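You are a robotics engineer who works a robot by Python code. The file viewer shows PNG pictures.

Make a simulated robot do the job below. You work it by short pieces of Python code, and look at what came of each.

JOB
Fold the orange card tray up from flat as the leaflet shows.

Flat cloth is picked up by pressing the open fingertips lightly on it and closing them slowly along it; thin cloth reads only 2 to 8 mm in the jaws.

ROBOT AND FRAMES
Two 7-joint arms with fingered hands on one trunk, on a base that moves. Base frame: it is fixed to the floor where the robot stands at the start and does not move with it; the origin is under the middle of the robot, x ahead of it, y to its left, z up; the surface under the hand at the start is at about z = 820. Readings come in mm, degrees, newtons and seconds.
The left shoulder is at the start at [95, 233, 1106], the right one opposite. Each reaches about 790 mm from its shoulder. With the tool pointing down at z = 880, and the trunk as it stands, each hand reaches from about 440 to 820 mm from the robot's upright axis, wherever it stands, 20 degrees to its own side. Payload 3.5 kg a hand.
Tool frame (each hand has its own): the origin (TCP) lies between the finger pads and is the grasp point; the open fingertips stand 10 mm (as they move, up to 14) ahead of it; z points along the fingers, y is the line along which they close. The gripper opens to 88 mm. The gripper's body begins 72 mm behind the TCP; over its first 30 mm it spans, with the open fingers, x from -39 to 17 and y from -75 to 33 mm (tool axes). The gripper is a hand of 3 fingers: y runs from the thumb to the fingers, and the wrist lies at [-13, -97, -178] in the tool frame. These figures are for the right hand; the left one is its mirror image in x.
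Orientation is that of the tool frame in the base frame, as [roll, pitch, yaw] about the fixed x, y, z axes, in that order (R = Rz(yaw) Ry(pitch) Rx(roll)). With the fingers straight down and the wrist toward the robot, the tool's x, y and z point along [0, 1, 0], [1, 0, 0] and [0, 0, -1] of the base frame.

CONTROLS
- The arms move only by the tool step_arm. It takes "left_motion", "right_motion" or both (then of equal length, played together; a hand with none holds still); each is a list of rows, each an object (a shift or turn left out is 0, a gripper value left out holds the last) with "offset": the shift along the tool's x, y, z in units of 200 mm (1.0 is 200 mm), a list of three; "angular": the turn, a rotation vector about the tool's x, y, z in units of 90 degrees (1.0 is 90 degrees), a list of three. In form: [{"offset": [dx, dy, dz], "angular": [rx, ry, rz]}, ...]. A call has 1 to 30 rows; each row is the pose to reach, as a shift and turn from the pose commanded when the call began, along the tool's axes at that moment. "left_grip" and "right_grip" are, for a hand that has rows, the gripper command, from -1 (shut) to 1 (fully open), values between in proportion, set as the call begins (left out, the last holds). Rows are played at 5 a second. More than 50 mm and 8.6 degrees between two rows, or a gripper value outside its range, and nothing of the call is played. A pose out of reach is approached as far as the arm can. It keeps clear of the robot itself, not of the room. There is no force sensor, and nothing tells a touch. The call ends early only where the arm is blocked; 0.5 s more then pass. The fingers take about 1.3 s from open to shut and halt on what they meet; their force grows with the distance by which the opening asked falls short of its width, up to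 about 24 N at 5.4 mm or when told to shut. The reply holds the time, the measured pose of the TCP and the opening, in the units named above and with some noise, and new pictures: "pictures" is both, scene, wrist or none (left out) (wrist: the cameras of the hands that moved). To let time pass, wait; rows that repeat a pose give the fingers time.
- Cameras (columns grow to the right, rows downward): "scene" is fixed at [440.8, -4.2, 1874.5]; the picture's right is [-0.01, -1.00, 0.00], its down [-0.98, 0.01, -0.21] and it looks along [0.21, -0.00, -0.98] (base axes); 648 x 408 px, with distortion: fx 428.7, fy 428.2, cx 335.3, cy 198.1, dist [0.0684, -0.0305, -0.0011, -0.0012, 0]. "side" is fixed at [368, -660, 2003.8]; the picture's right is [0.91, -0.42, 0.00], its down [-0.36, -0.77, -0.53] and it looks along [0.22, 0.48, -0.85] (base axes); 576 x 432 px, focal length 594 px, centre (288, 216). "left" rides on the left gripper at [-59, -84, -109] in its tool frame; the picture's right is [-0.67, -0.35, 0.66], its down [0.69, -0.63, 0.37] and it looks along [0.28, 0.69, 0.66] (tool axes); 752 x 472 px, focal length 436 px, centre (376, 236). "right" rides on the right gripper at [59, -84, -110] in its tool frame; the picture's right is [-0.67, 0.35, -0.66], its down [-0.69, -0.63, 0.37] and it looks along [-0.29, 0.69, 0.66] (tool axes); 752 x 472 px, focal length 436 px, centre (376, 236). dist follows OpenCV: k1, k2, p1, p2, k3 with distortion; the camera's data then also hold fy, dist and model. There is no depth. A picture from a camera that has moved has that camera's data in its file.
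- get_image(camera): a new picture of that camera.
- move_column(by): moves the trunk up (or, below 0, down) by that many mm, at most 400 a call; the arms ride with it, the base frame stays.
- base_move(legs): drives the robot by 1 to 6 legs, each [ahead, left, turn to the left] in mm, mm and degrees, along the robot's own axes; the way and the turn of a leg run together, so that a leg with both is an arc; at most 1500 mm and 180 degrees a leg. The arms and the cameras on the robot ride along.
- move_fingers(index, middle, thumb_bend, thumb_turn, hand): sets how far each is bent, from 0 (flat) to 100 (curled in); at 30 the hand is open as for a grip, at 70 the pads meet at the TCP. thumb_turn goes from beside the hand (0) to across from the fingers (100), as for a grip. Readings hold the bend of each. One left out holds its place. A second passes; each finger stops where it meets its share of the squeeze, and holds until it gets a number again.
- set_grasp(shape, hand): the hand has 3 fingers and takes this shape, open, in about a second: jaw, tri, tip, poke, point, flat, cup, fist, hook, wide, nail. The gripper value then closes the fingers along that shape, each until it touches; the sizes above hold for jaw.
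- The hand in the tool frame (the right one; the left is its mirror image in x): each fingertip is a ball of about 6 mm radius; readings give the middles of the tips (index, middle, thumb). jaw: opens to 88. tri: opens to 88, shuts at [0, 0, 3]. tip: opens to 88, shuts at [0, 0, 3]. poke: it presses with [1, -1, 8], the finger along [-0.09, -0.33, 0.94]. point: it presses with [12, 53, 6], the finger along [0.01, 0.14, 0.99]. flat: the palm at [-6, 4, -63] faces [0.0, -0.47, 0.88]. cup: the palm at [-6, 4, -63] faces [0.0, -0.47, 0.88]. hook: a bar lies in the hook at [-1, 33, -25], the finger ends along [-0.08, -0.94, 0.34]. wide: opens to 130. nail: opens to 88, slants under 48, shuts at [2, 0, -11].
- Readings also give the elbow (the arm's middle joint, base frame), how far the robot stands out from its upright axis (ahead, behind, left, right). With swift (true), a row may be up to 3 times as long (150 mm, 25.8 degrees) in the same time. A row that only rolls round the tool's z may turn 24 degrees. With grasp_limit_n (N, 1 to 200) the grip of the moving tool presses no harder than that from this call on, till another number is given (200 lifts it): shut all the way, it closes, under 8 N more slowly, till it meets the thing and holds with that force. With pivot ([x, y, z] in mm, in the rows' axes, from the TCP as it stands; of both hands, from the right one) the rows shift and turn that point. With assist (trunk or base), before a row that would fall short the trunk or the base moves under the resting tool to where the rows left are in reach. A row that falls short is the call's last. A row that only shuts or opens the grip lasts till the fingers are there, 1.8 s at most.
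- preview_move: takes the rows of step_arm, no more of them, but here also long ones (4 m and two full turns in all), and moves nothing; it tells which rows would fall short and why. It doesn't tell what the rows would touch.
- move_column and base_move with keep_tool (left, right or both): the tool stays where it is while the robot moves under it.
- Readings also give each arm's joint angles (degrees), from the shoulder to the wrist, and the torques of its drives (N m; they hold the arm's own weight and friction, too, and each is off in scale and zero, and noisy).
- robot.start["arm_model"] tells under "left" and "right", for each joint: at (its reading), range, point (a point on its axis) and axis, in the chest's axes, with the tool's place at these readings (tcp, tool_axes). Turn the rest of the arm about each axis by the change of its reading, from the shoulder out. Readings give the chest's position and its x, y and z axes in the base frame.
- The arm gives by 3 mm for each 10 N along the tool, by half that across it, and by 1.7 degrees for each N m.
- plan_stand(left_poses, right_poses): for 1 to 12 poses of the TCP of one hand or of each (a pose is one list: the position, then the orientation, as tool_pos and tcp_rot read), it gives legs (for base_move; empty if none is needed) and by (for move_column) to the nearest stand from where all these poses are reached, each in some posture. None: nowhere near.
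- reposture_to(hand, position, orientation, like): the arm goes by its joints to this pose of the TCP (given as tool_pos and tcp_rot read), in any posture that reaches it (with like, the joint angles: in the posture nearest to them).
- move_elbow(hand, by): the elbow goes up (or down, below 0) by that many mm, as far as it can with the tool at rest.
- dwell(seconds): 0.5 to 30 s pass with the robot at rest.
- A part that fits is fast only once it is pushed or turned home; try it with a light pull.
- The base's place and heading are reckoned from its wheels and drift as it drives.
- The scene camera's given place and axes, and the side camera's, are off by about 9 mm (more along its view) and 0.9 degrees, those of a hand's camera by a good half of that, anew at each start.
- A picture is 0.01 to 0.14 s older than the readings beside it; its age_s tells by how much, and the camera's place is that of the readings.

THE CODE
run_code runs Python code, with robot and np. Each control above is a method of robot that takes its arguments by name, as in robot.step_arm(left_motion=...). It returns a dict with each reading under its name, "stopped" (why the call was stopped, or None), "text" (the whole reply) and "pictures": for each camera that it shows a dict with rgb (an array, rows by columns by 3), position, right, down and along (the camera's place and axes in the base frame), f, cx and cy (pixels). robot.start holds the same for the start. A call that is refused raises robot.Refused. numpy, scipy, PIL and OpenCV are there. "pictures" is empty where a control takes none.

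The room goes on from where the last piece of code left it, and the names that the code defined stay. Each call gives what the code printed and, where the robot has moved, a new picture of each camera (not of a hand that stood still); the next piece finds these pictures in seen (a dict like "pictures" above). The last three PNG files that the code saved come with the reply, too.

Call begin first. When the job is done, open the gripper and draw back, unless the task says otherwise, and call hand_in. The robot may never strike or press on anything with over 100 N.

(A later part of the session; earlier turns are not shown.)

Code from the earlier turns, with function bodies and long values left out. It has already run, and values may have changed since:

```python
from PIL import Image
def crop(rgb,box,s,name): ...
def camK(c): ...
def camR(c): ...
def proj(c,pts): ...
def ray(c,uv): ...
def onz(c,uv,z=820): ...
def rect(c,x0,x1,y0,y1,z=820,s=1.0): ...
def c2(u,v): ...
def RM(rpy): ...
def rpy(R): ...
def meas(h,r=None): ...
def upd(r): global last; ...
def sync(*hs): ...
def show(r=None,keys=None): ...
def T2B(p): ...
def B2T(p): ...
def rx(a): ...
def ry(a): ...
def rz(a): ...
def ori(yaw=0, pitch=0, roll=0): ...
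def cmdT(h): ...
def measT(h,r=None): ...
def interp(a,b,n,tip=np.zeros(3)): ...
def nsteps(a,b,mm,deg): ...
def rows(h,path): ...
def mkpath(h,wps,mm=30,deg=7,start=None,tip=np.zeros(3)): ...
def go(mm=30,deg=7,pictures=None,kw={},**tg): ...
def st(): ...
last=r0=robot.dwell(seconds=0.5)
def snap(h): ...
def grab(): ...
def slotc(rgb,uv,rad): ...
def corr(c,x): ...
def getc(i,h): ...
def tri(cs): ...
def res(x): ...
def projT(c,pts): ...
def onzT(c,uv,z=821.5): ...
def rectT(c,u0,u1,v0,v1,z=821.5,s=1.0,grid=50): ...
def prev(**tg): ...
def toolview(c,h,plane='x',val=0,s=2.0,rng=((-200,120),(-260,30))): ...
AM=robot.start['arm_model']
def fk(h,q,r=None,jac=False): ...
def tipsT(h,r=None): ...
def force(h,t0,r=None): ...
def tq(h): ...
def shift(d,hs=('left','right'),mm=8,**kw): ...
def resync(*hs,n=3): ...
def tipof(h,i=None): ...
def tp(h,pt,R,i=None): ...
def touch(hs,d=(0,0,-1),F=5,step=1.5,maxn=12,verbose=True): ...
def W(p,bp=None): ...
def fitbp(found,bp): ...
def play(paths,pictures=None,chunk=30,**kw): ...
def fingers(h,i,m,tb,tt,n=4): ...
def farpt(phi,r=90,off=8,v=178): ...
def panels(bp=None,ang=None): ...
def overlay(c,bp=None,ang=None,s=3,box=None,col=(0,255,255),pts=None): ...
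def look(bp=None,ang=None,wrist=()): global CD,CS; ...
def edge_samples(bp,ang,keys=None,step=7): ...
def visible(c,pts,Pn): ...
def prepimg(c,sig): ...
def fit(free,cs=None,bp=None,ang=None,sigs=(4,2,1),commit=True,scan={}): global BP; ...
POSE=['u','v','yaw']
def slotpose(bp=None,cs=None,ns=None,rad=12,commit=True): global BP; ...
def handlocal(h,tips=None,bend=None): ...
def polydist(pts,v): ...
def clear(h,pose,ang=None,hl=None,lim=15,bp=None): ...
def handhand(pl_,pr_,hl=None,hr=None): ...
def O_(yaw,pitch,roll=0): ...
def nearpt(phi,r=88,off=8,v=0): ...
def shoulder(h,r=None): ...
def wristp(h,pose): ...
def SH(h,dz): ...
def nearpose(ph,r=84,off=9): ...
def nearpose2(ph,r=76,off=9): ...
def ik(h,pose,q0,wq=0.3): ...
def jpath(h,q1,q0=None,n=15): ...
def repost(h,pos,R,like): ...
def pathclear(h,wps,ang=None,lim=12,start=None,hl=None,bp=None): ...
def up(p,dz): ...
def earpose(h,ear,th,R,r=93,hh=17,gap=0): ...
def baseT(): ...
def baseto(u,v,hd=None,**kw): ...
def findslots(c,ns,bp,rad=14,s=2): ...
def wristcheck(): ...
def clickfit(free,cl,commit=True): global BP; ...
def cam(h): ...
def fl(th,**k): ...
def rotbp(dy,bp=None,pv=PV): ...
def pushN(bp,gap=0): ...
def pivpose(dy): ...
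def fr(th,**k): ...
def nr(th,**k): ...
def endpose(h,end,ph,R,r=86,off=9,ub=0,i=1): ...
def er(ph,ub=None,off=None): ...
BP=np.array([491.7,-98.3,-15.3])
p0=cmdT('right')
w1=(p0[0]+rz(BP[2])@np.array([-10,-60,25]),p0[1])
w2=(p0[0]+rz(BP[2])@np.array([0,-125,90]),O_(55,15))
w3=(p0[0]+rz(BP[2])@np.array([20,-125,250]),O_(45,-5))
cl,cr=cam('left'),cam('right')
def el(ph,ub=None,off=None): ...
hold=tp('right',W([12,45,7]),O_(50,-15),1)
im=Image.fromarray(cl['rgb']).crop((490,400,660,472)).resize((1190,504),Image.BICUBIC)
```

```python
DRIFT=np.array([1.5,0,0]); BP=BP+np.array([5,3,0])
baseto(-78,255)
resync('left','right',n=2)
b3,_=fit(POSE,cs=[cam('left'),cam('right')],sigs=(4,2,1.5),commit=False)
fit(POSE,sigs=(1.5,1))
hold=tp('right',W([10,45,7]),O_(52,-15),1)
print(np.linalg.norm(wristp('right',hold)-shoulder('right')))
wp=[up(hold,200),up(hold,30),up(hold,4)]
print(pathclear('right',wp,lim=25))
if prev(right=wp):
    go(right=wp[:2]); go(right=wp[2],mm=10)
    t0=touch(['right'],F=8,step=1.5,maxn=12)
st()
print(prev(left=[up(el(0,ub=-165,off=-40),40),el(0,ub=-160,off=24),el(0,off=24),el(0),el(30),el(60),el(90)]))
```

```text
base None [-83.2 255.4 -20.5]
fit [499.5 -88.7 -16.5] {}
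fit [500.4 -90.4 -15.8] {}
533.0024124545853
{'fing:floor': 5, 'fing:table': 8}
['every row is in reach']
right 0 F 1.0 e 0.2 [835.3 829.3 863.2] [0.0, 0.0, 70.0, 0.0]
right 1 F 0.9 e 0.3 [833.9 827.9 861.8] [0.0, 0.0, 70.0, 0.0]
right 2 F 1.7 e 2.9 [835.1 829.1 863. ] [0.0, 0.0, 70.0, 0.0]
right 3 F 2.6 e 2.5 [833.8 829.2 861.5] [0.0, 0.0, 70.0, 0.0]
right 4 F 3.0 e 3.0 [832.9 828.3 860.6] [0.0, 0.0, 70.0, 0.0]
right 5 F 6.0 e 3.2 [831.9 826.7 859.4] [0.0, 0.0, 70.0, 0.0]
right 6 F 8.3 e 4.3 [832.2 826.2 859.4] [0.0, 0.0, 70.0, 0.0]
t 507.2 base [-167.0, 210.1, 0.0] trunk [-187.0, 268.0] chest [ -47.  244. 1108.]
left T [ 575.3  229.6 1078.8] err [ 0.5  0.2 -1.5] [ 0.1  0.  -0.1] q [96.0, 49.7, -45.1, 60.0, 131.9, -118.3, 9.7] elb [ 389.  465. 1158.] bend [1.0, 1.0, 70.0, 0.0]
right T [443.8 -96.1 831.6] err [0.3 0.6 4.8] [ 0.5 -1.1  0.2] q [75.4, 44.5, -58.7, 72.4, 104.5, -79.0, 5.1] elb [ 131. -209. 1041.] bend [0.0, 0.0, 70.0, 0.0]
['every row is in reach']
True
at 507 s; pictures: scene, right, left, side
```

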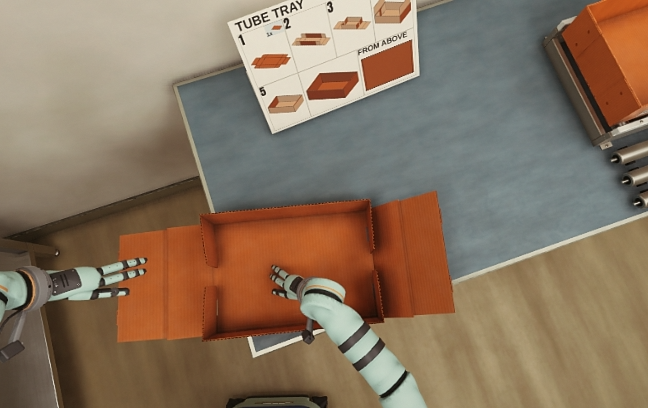

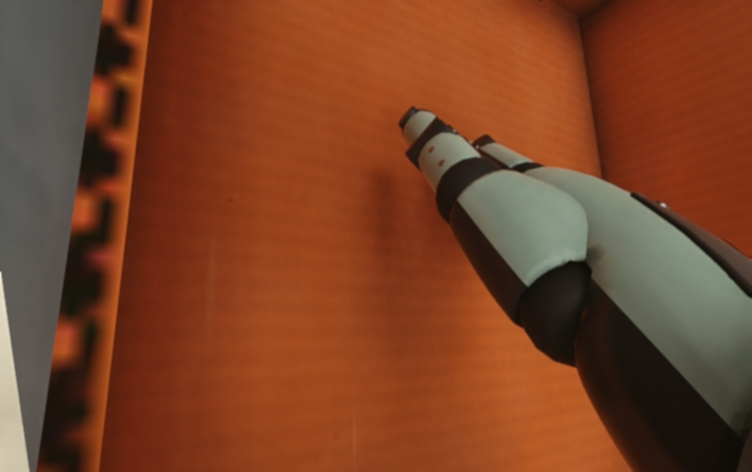

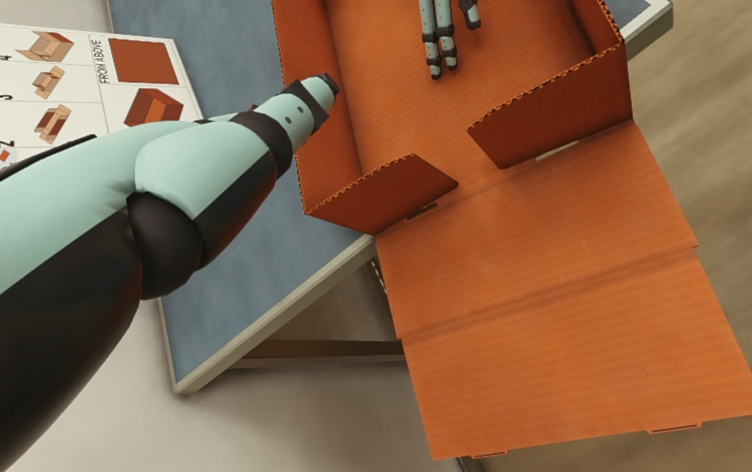

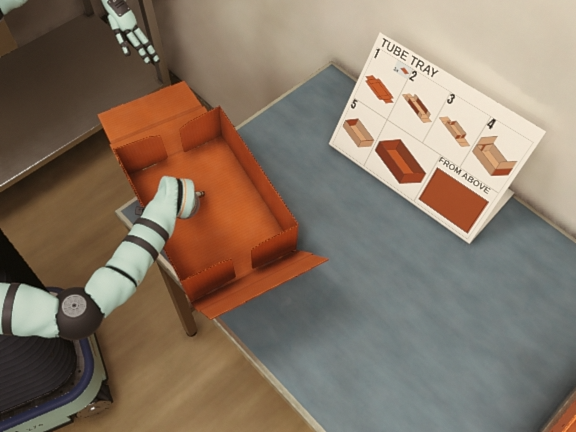

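```python
shift([0,0,-1.5],['right'])
a0=up(el(0,ub=-165,off=-40),40)
mid=(np.array([450,270,980.]),O_(-48,5))
wp=[mid,a0,el(0,ub=-160,off=24),el(0,off=24)]
print(pathclear('left',wp,lim=25))
if prev(left=wp):
    go(left=wp[:2]); print(last['left_joint angles'],B2T(last['left_elbow']).round())
    go(left=wp[2],mm=20)
st(); print(force('right',t0['right']).round(1))
fit(POSE,sigs=(1.5,1)); look(wrist=('left',))
```

```text
{'fing:L': 13, 'fing:L1': 14, 'prox:L': 15, 'fing:L2': 14, 'prox:L1': 15, 'prox:L2': 16}
['every row is in reach']
[0.2, 53.0, -17.1, 136.9, 33.3, -34.3, 29.9] [145. 680. 910.]
t 513.1 base [-167.0, 210.1, 0.0] trunk [-187.0, 268.0] chest [ -48.  245. 1107.]
left T [379.7 272.2 732.8] err [ 0.7  0.6 -1.4] [-0.1  0.   0.3] q [-0.3, 46.5, -26.6, 118.6, 23.8, -15.1, 18.1] elb [126. 659. 882.] bend [1.0, 1.0, 70.0, 0.0]
right T [444.5 -96.4 831.4] err [1.  0.4 6.1] [ 0.8 -1.4 -0. ] q [75.3, 44.2, -58.5, 71.8, 104.4, -78.6, 4.5] elb [ 131. -212. 1039.] bend [0.0, 0.0, 70.0, 0.0]
[4.3 1.7 9.7]
fit [501.1 -90.4 -15.8] {}
at 513 s; pictures: scene, left, side, a.png, b.png, c.png
```

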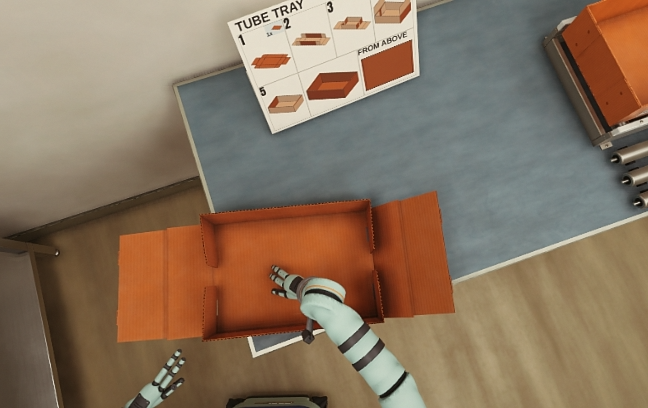

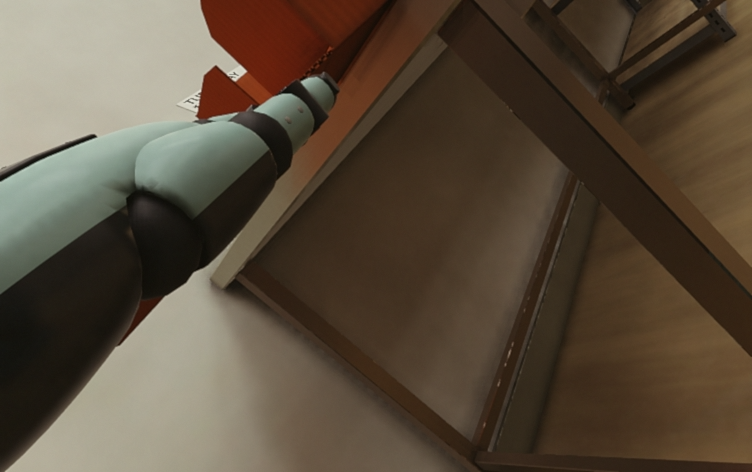

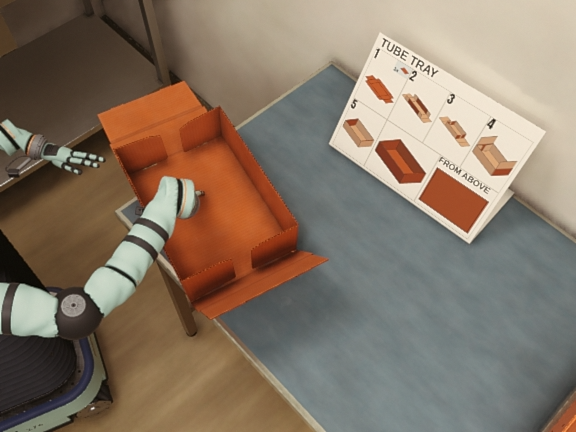

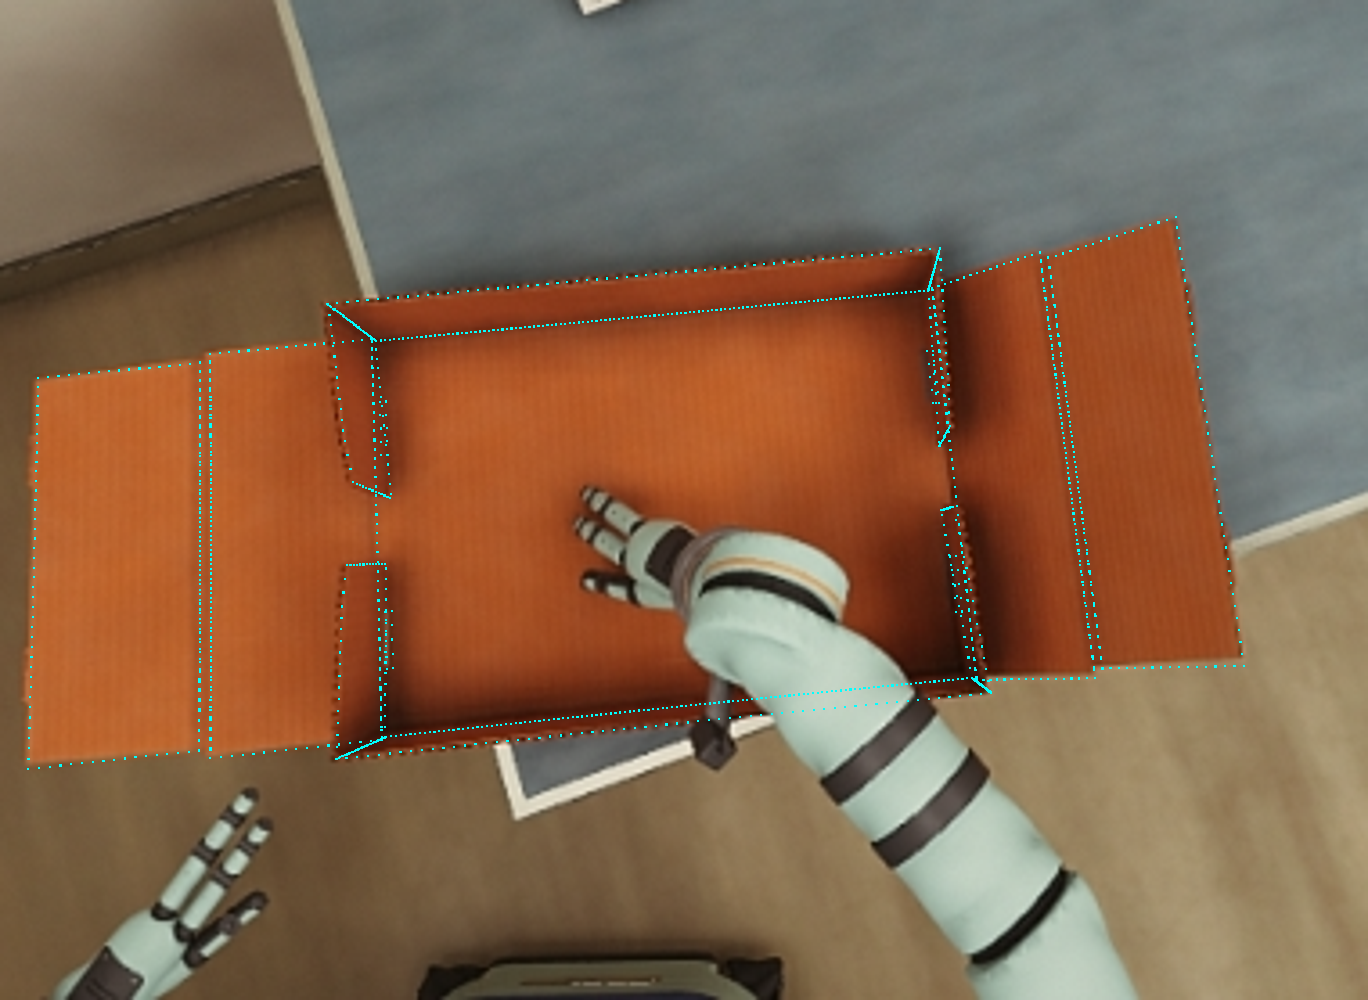

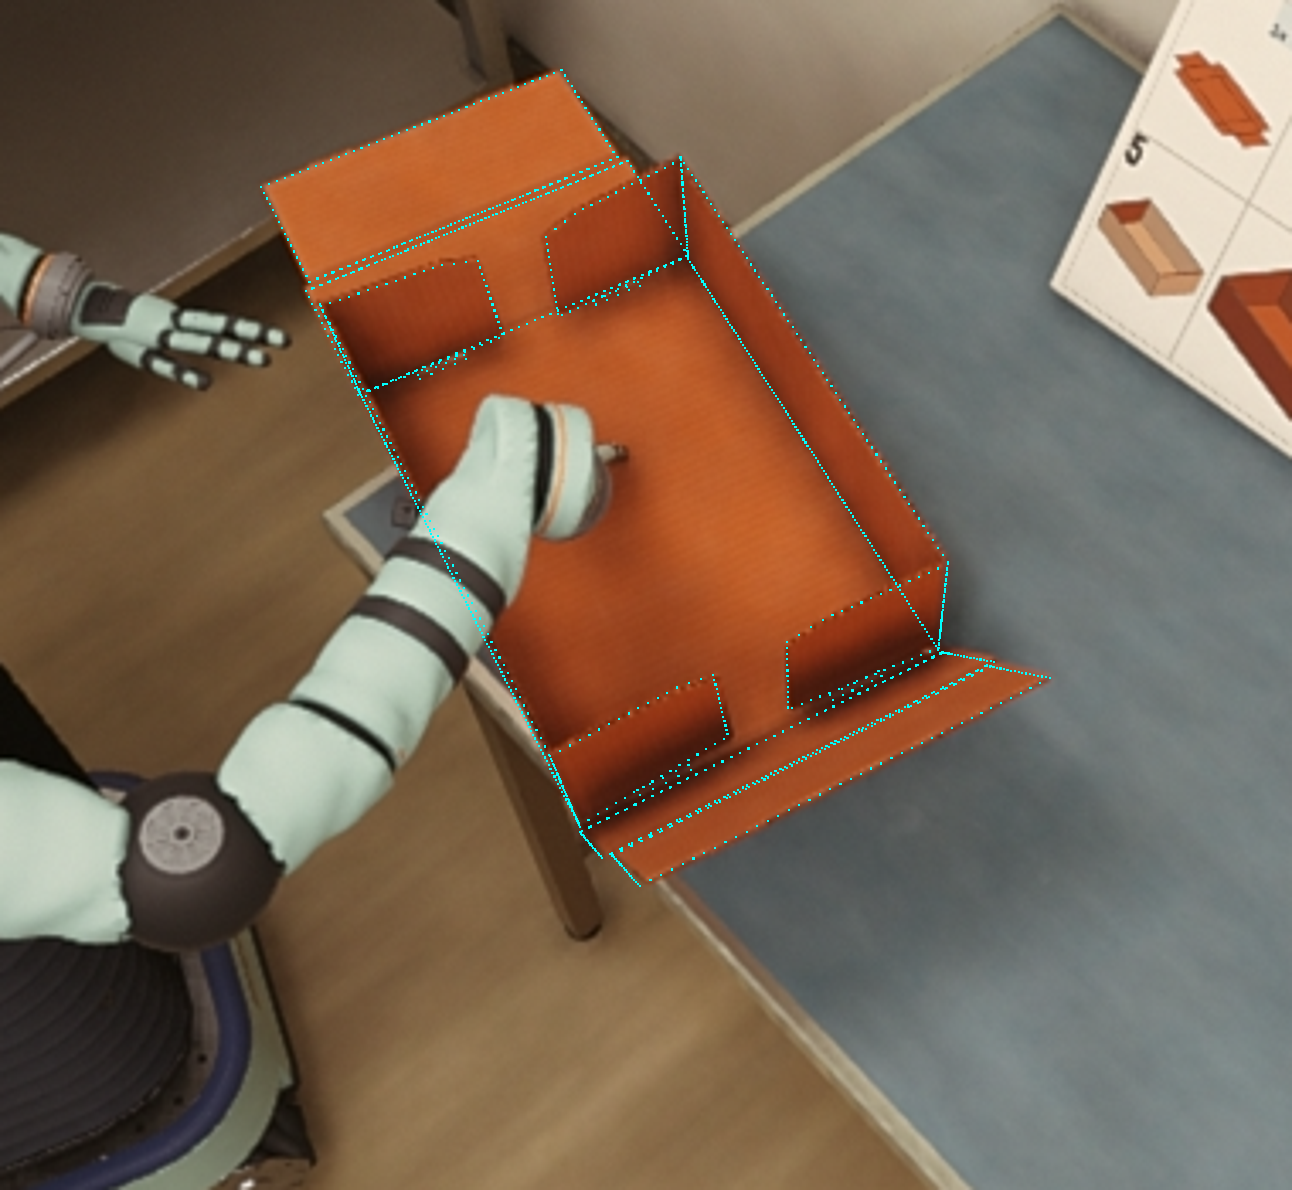

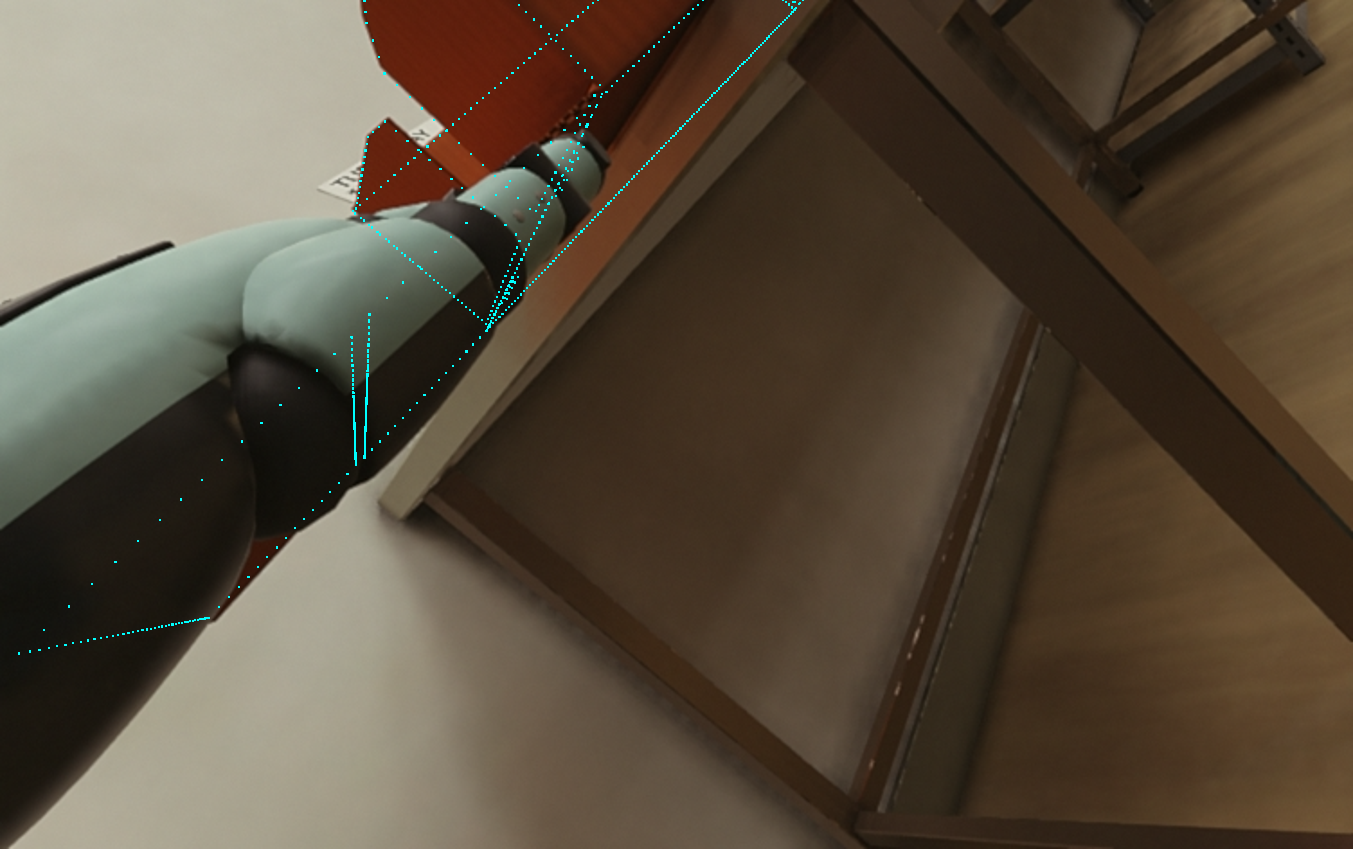

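```python
go(left=el(0,off=24),mm=15)
tL=tq('left')
go(left=[el(p) for p in (0,6,12,18,25,32,39,45)],mm=10)
print(force('left',tL).round(1), force('right',t0['right']).round(1))
fit(POSE+['L'],ang={'L':44},scan={'L':(30,55,1.5)},sigs=(2,1)); look(); st()
```

```text
[-4.8  3.5 -3.5] [5.  1.8 9.1]
fit [502.3 -89.4 -16. ] {'L': 42.3}
t 518.0 base [-167.0, 210.1, 0.0] trunk [-187.0, 268.0] chest [ -49.  245. 1109.]
left T [485.2 243.  819.1] err [ 0.5  1.3 -1.1] [-0.1 -0.   0.3] q [76.6, 75.5, -96.5, 105.2, 55.4, 10.9, 18.5] elb [ 341.  612. 1106.] bend [2.0, 0.0, 70.0, 0.0]
right T [444.7 -96.2 831.2] err [1.2 0.5 5.9] [ 0.6 -1.4 -0.1] q [75.1, 44.2, -58.5, 71.9, 104.2, -78.4, 4.5] elb [ 126. -205. 1041.] bend [0.0, 0.0, 70.0, 0.0]
at 518 s; pictures: scene, left, side, a.png, b.png
```

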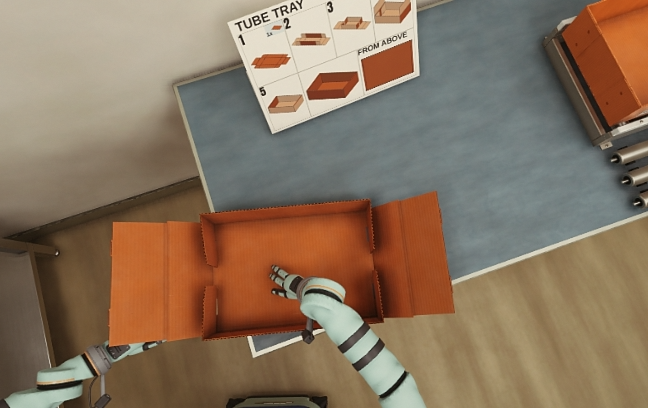

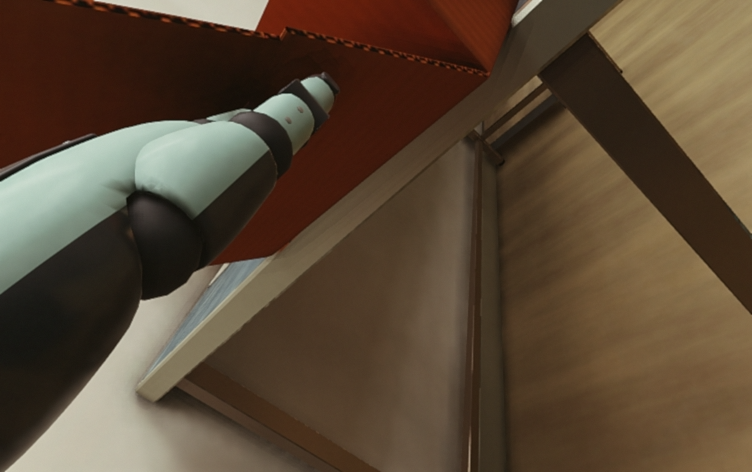

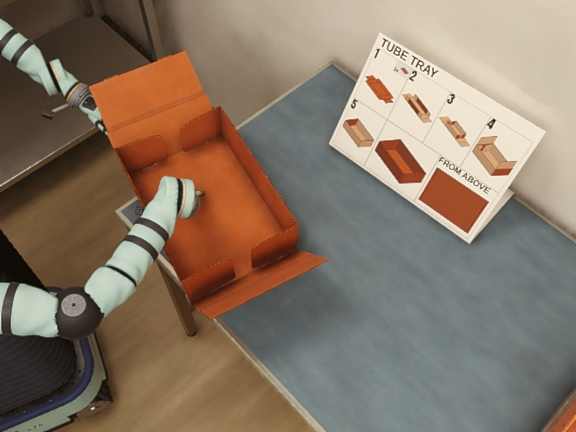

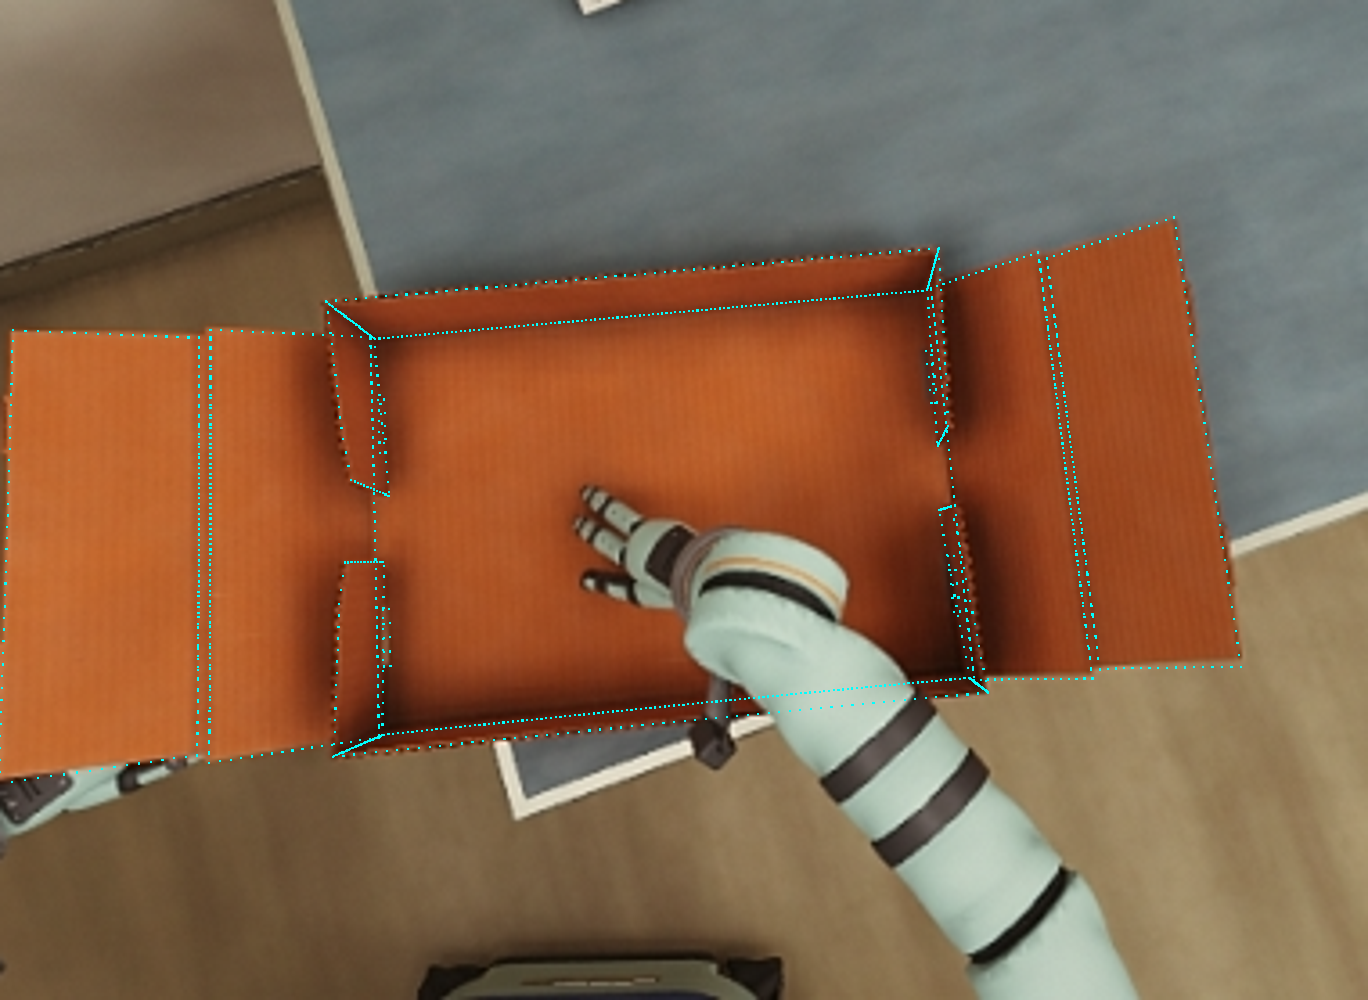

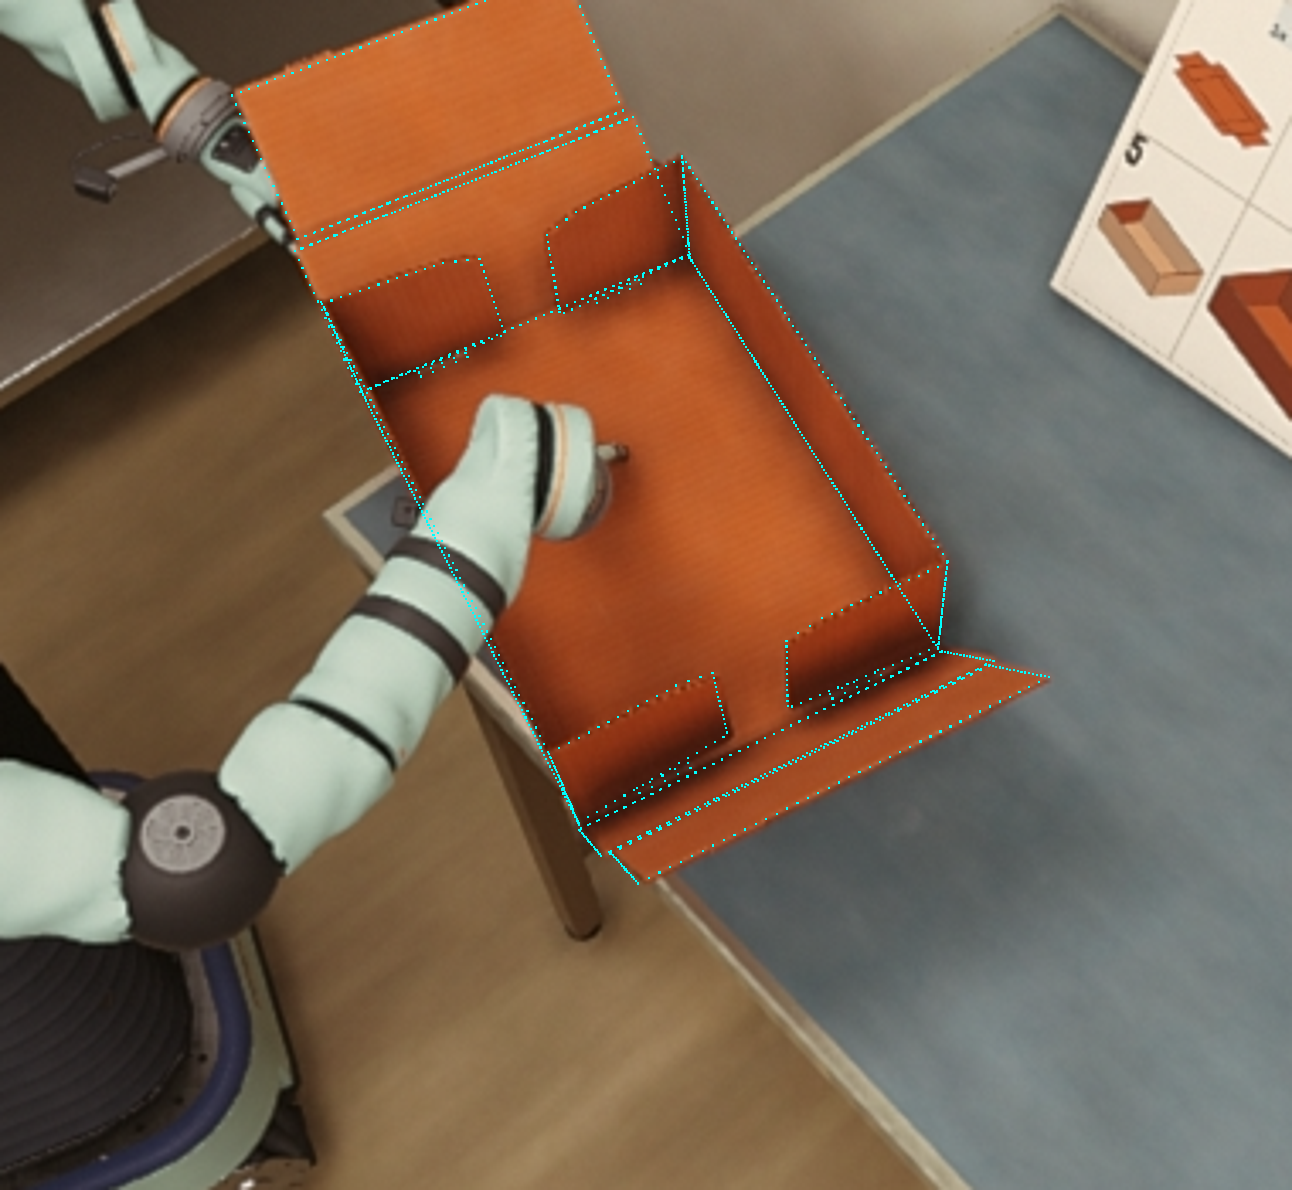

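```python
wp=[el(p) for p in (52,59,66,73,80,86,90)]
if prev(left=wp):
    go(left=wp,mm=10)
print(force('right',t0['right']).round(1))
fit(POSE+['L'],ang={'L':87},scan={'L':(75,95,1.5)},sigs=(2,1)); look(); st()
```

```text
['every row is in reach']
[ 4.1  2.  10.8]
fit [501.6 -90.9 -15.8] {'L': 85.5}
t 520.9 base [-167.0, 210.1, 0.0] trunk [-187.0, 268.0] chest [ -48.  245. 1107.]
left T [521.8 194.6 861.6] err [ 0.5 -0.1 -1. ] [-0.4  0.1  0.4] q [110.9, 57.4, -130.4, 85.5, 16.9, 34.4, 59.3] elb [ 376.  496. 1195.] bend [0.0, 0.0, 70.0, 0.0]
right T [445.  -95.5 832.2] err [1.5 1.2 6.9] [ 0.7 -1.5 -0.1] q [75.3, 44.5, -58.4, 72.3, 104.3, -78.5, 4.7] elb [ 131. -210. 1042.] bend [0.0, 0.0, 70.0, 0.0]
at 521 s; pictures: scene, left, side, a.png, b.png
```

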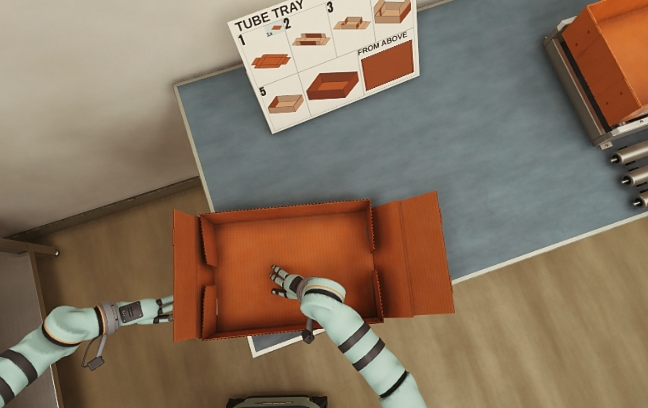

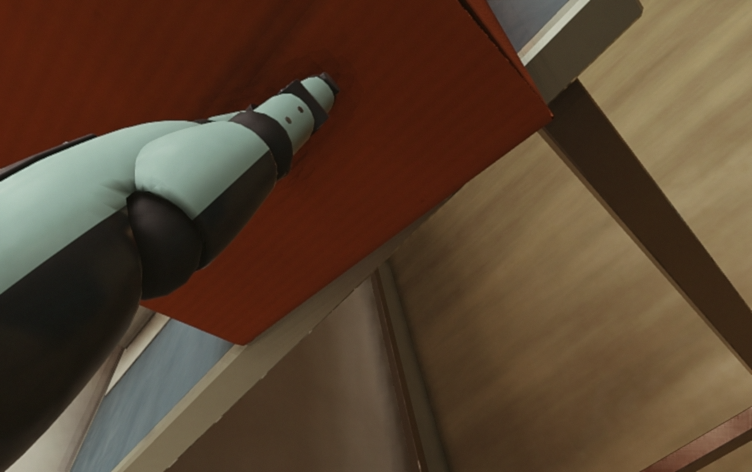

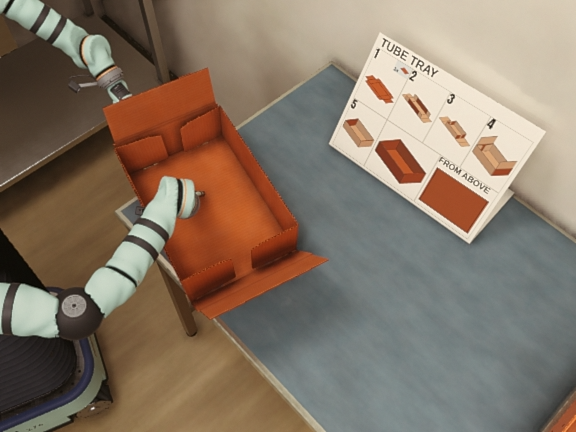

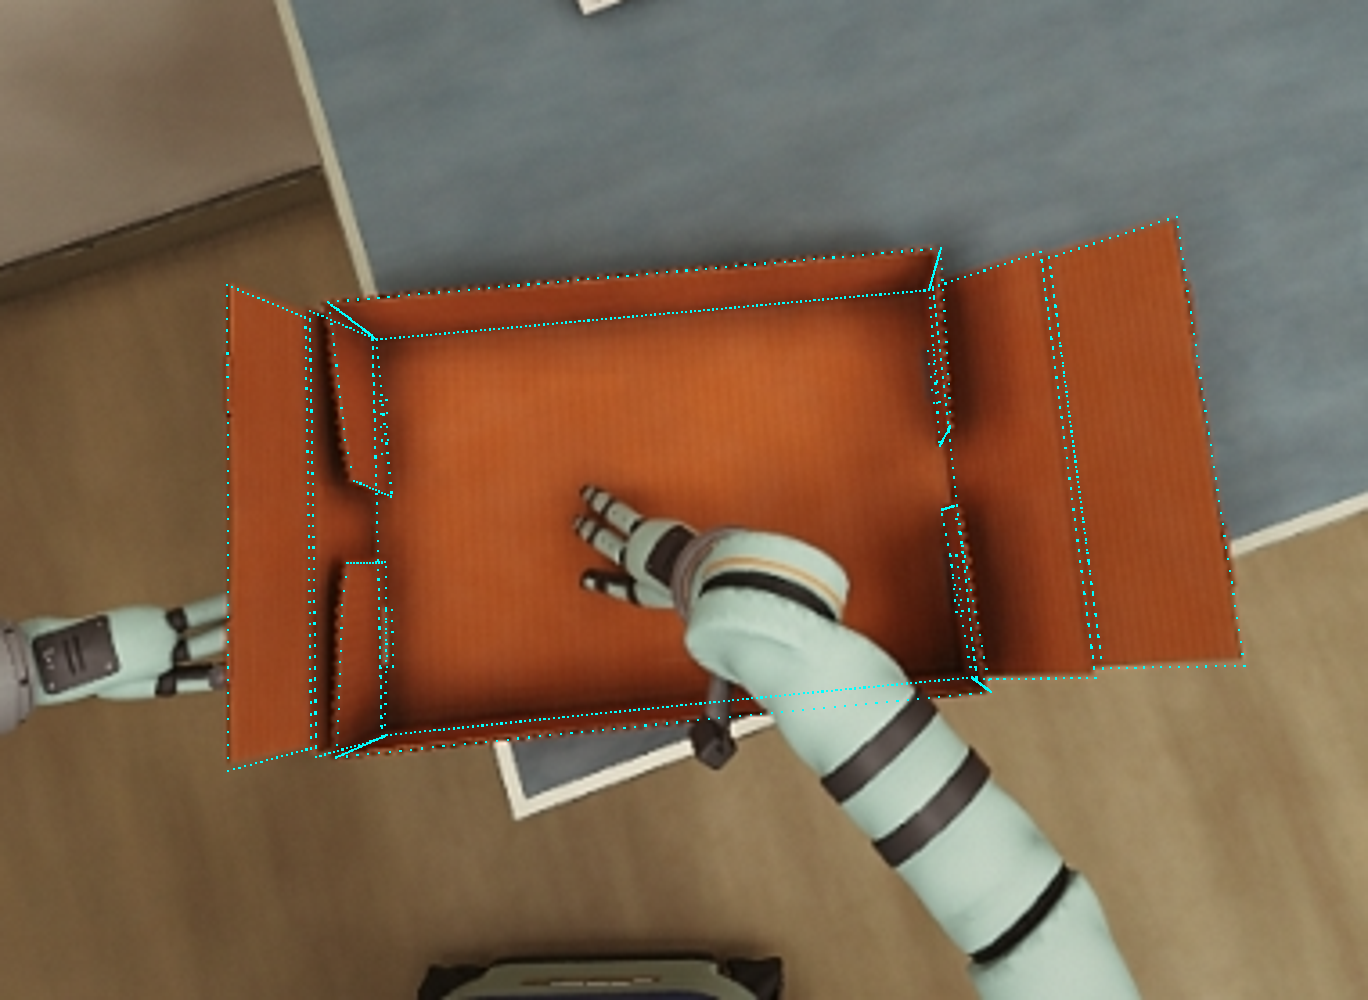

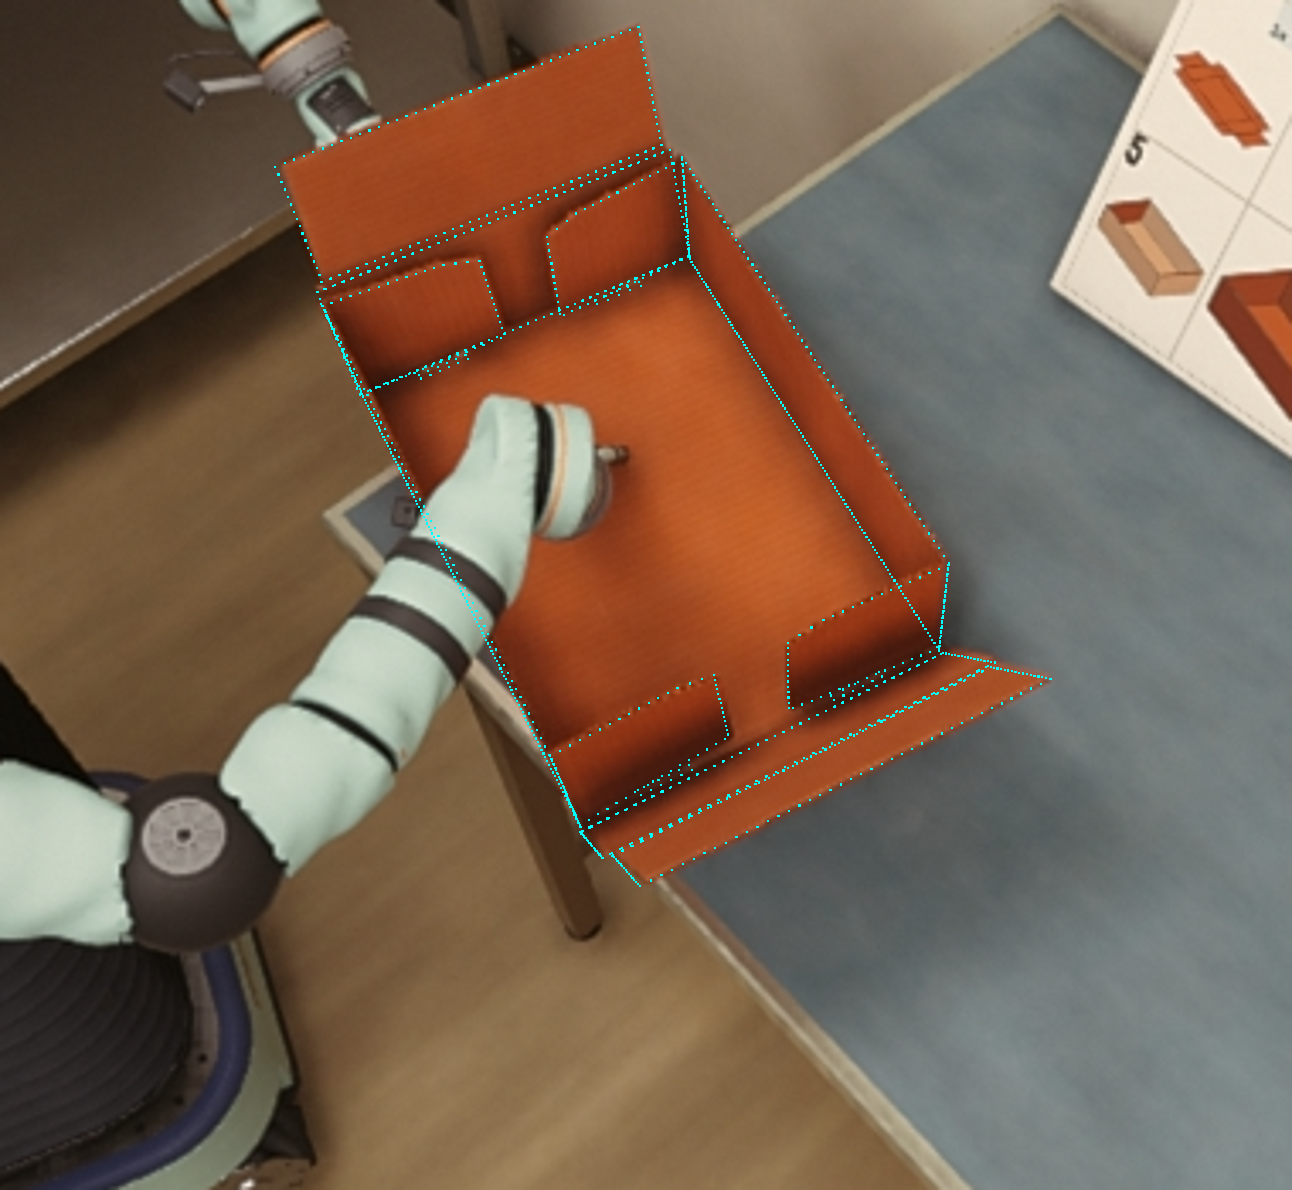

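```python
go(left=[el(92.5),el(95)],mm=5)
fit(POSE+['L'],ang={'L':89},sigs=(1.5,1))
print(tipsT('left').round(1), ((tipsT('left')-W([0,0,0]))@rz(BP[2])).round(1))
def toB(p): return (np.array(p)-W([0,0,0]))@rz(BP[2])
def ep(end,s,z,pitch=0,dy=8,ub=0):
    t=1 if end=='L' else -1
    return (W([ub,t*(193-s),z]),O_(-t*(90-dy),pitch))
wps=[ep('L',-200,130,20),ep('L',-75,175),ep('L',-20,165),ep('L',3,118),ep('L',3,50)]
q=np.array(last['left_joint angles'])
print(AM['left']['range'])
for w in wps:
    q,e=ik('left',w,q); print(np.linalg.norm(wristp('left',w)-shoulder('left')).round(), q.round(), round(e,1), fk('left',q)[2][3].round())
print(prev(left=wps))
```

```text
fit [500.5 -95.2 -15.5] {'L': 88.8}
[[507.1 115.6 907.1]
 [526.  106.6 905.6]
 [483.4 152.2 917.3]] [[-50.1 204.8  85.6]
 [-29.5 201.3  84.1]
 [-82.7 233.8  95.8]]
[[-66.0, 170.0], [-23.0, 147.0], [-147.0, 147.0], [2.0, 144.0], [-164.0, 164.0], [-164.0, 164.0], [-172.0, 172.0]]
570.0 [ 109.   58. -133.   53.   -1.   80.   51.] 0.0 [ 378.  500. 1186.]
566.0 [ 127.   39. -144.   55.   -6.   69.   78.] 0.0 [ 357.  394. 1252.]
572.0 [ 126.   32. -143.   52.   -4.   66.   82.] 0.0 [ 353.  360. 1240.]
574.0 [ 121.   29. -141.   51.   -1.   61.   83.] 0.0 [ 358.  343. 1212.]
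579.0 [ 113.   26. -139.   48.    0.   56.   81.] 0.0 [ 367.  339. 1169.]
['every row is in reach']
True
at 522 s; pictures: scene, left, side
```

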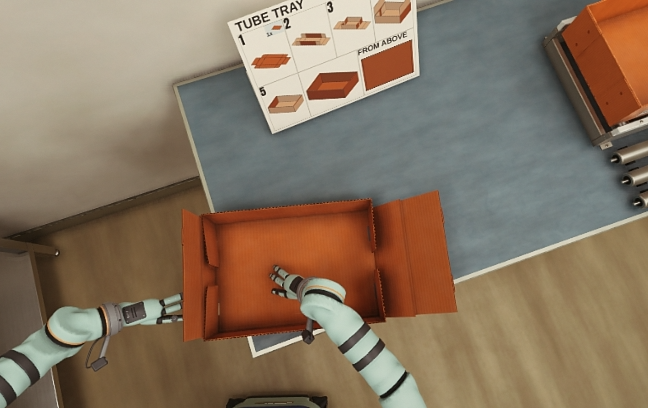

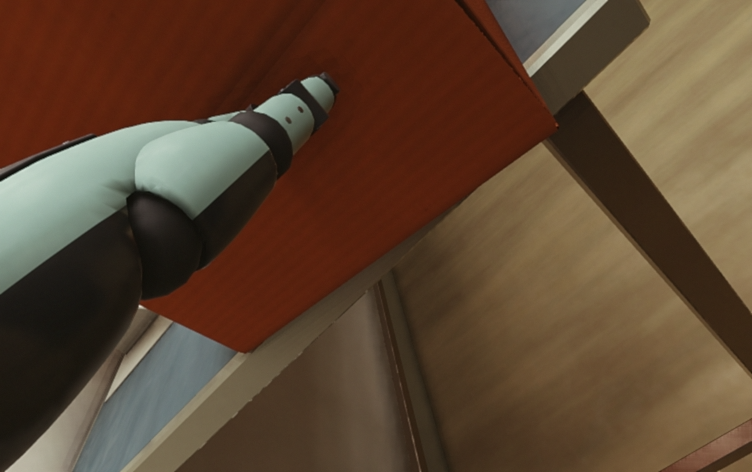

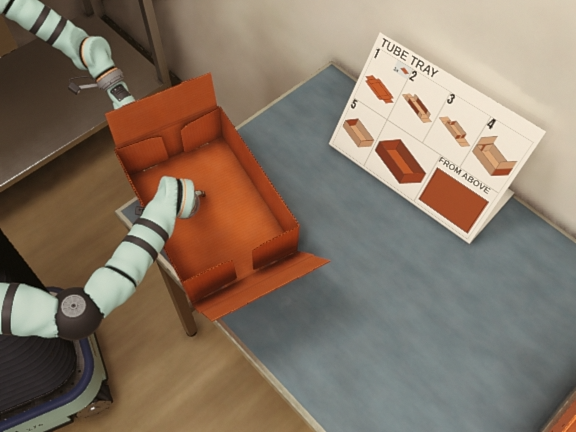

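```python
def el2(ph): return endpose('left','L',ph,O_(-75,np.interp(ph,[30,90],[30,15])),r=80,off=9,ub=-30)
wp=[el2(p) for p in (86,78,70,62,54,47)]
out=ep('L',-245,70,22,dy=15,ub=-30)
print(pathclear('left',wp+[out],{'L':56},lim=15), np.linalg.norm(wristp('left',out)-shoulder('left')), wristp('left',out))
if prev(left=wp+[out]):
    go(left=wp,mm=12); go(left=out,mm=20)
fit(POSE+['L'],ang={'L':55},scan={'L':(48,62,1)},sigs=(1.5,1))
st()
print(force('right',t0['right']).round(1))
look()
```

```text
{'thumb:L': -6, 'fing:L': -7, 'prox:L': -2, 'thumb:L1': -7, 'fing:L1': -7, 'palm:L1': 14, 'prox:L1': -7, 'thumb:L2': -3, 'fing:L2': -6, 'palm:L2': -4, 'thenar:L2': 10, 'prox:L2': -7} 544.2247470219188 [ 603.30365834  491.35990559 1020.20188655]
['every row is in reach']
fit [500.5 -94.5 -15.7] {'L': 51.5}
t 525.6 base [-167.0, 210.1, 0.0] trunk [-187.0, 268.0] chest [ -49.  245. 1108.]
left T [589.8 334.3 891. ] err [ 1.  -0.6 -0.5] [-0.3 -0.1  0. ] q [101.1, 69.3, -126.1, 65.9, 0.8, 67.2, 48.6] elb [ 366.  560. 1166.] bend [0.0, 0.0, 70.0, 0.0]
right T [445.  -96.  832.2] err [1.5 0.7 6.9] [ 0.8 -1.5 -0.2] q [75.2, 44.5, -58.5, 72.3, 104.2, -78.5, 5.0] elb [ 129. -207. 1043.] bend [0.0, 0.0, 70.0, 0.0]
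[ 2.7 -0.5 10.5]
at 526 s; pictures: scene, left, side, a.png, b.png
```

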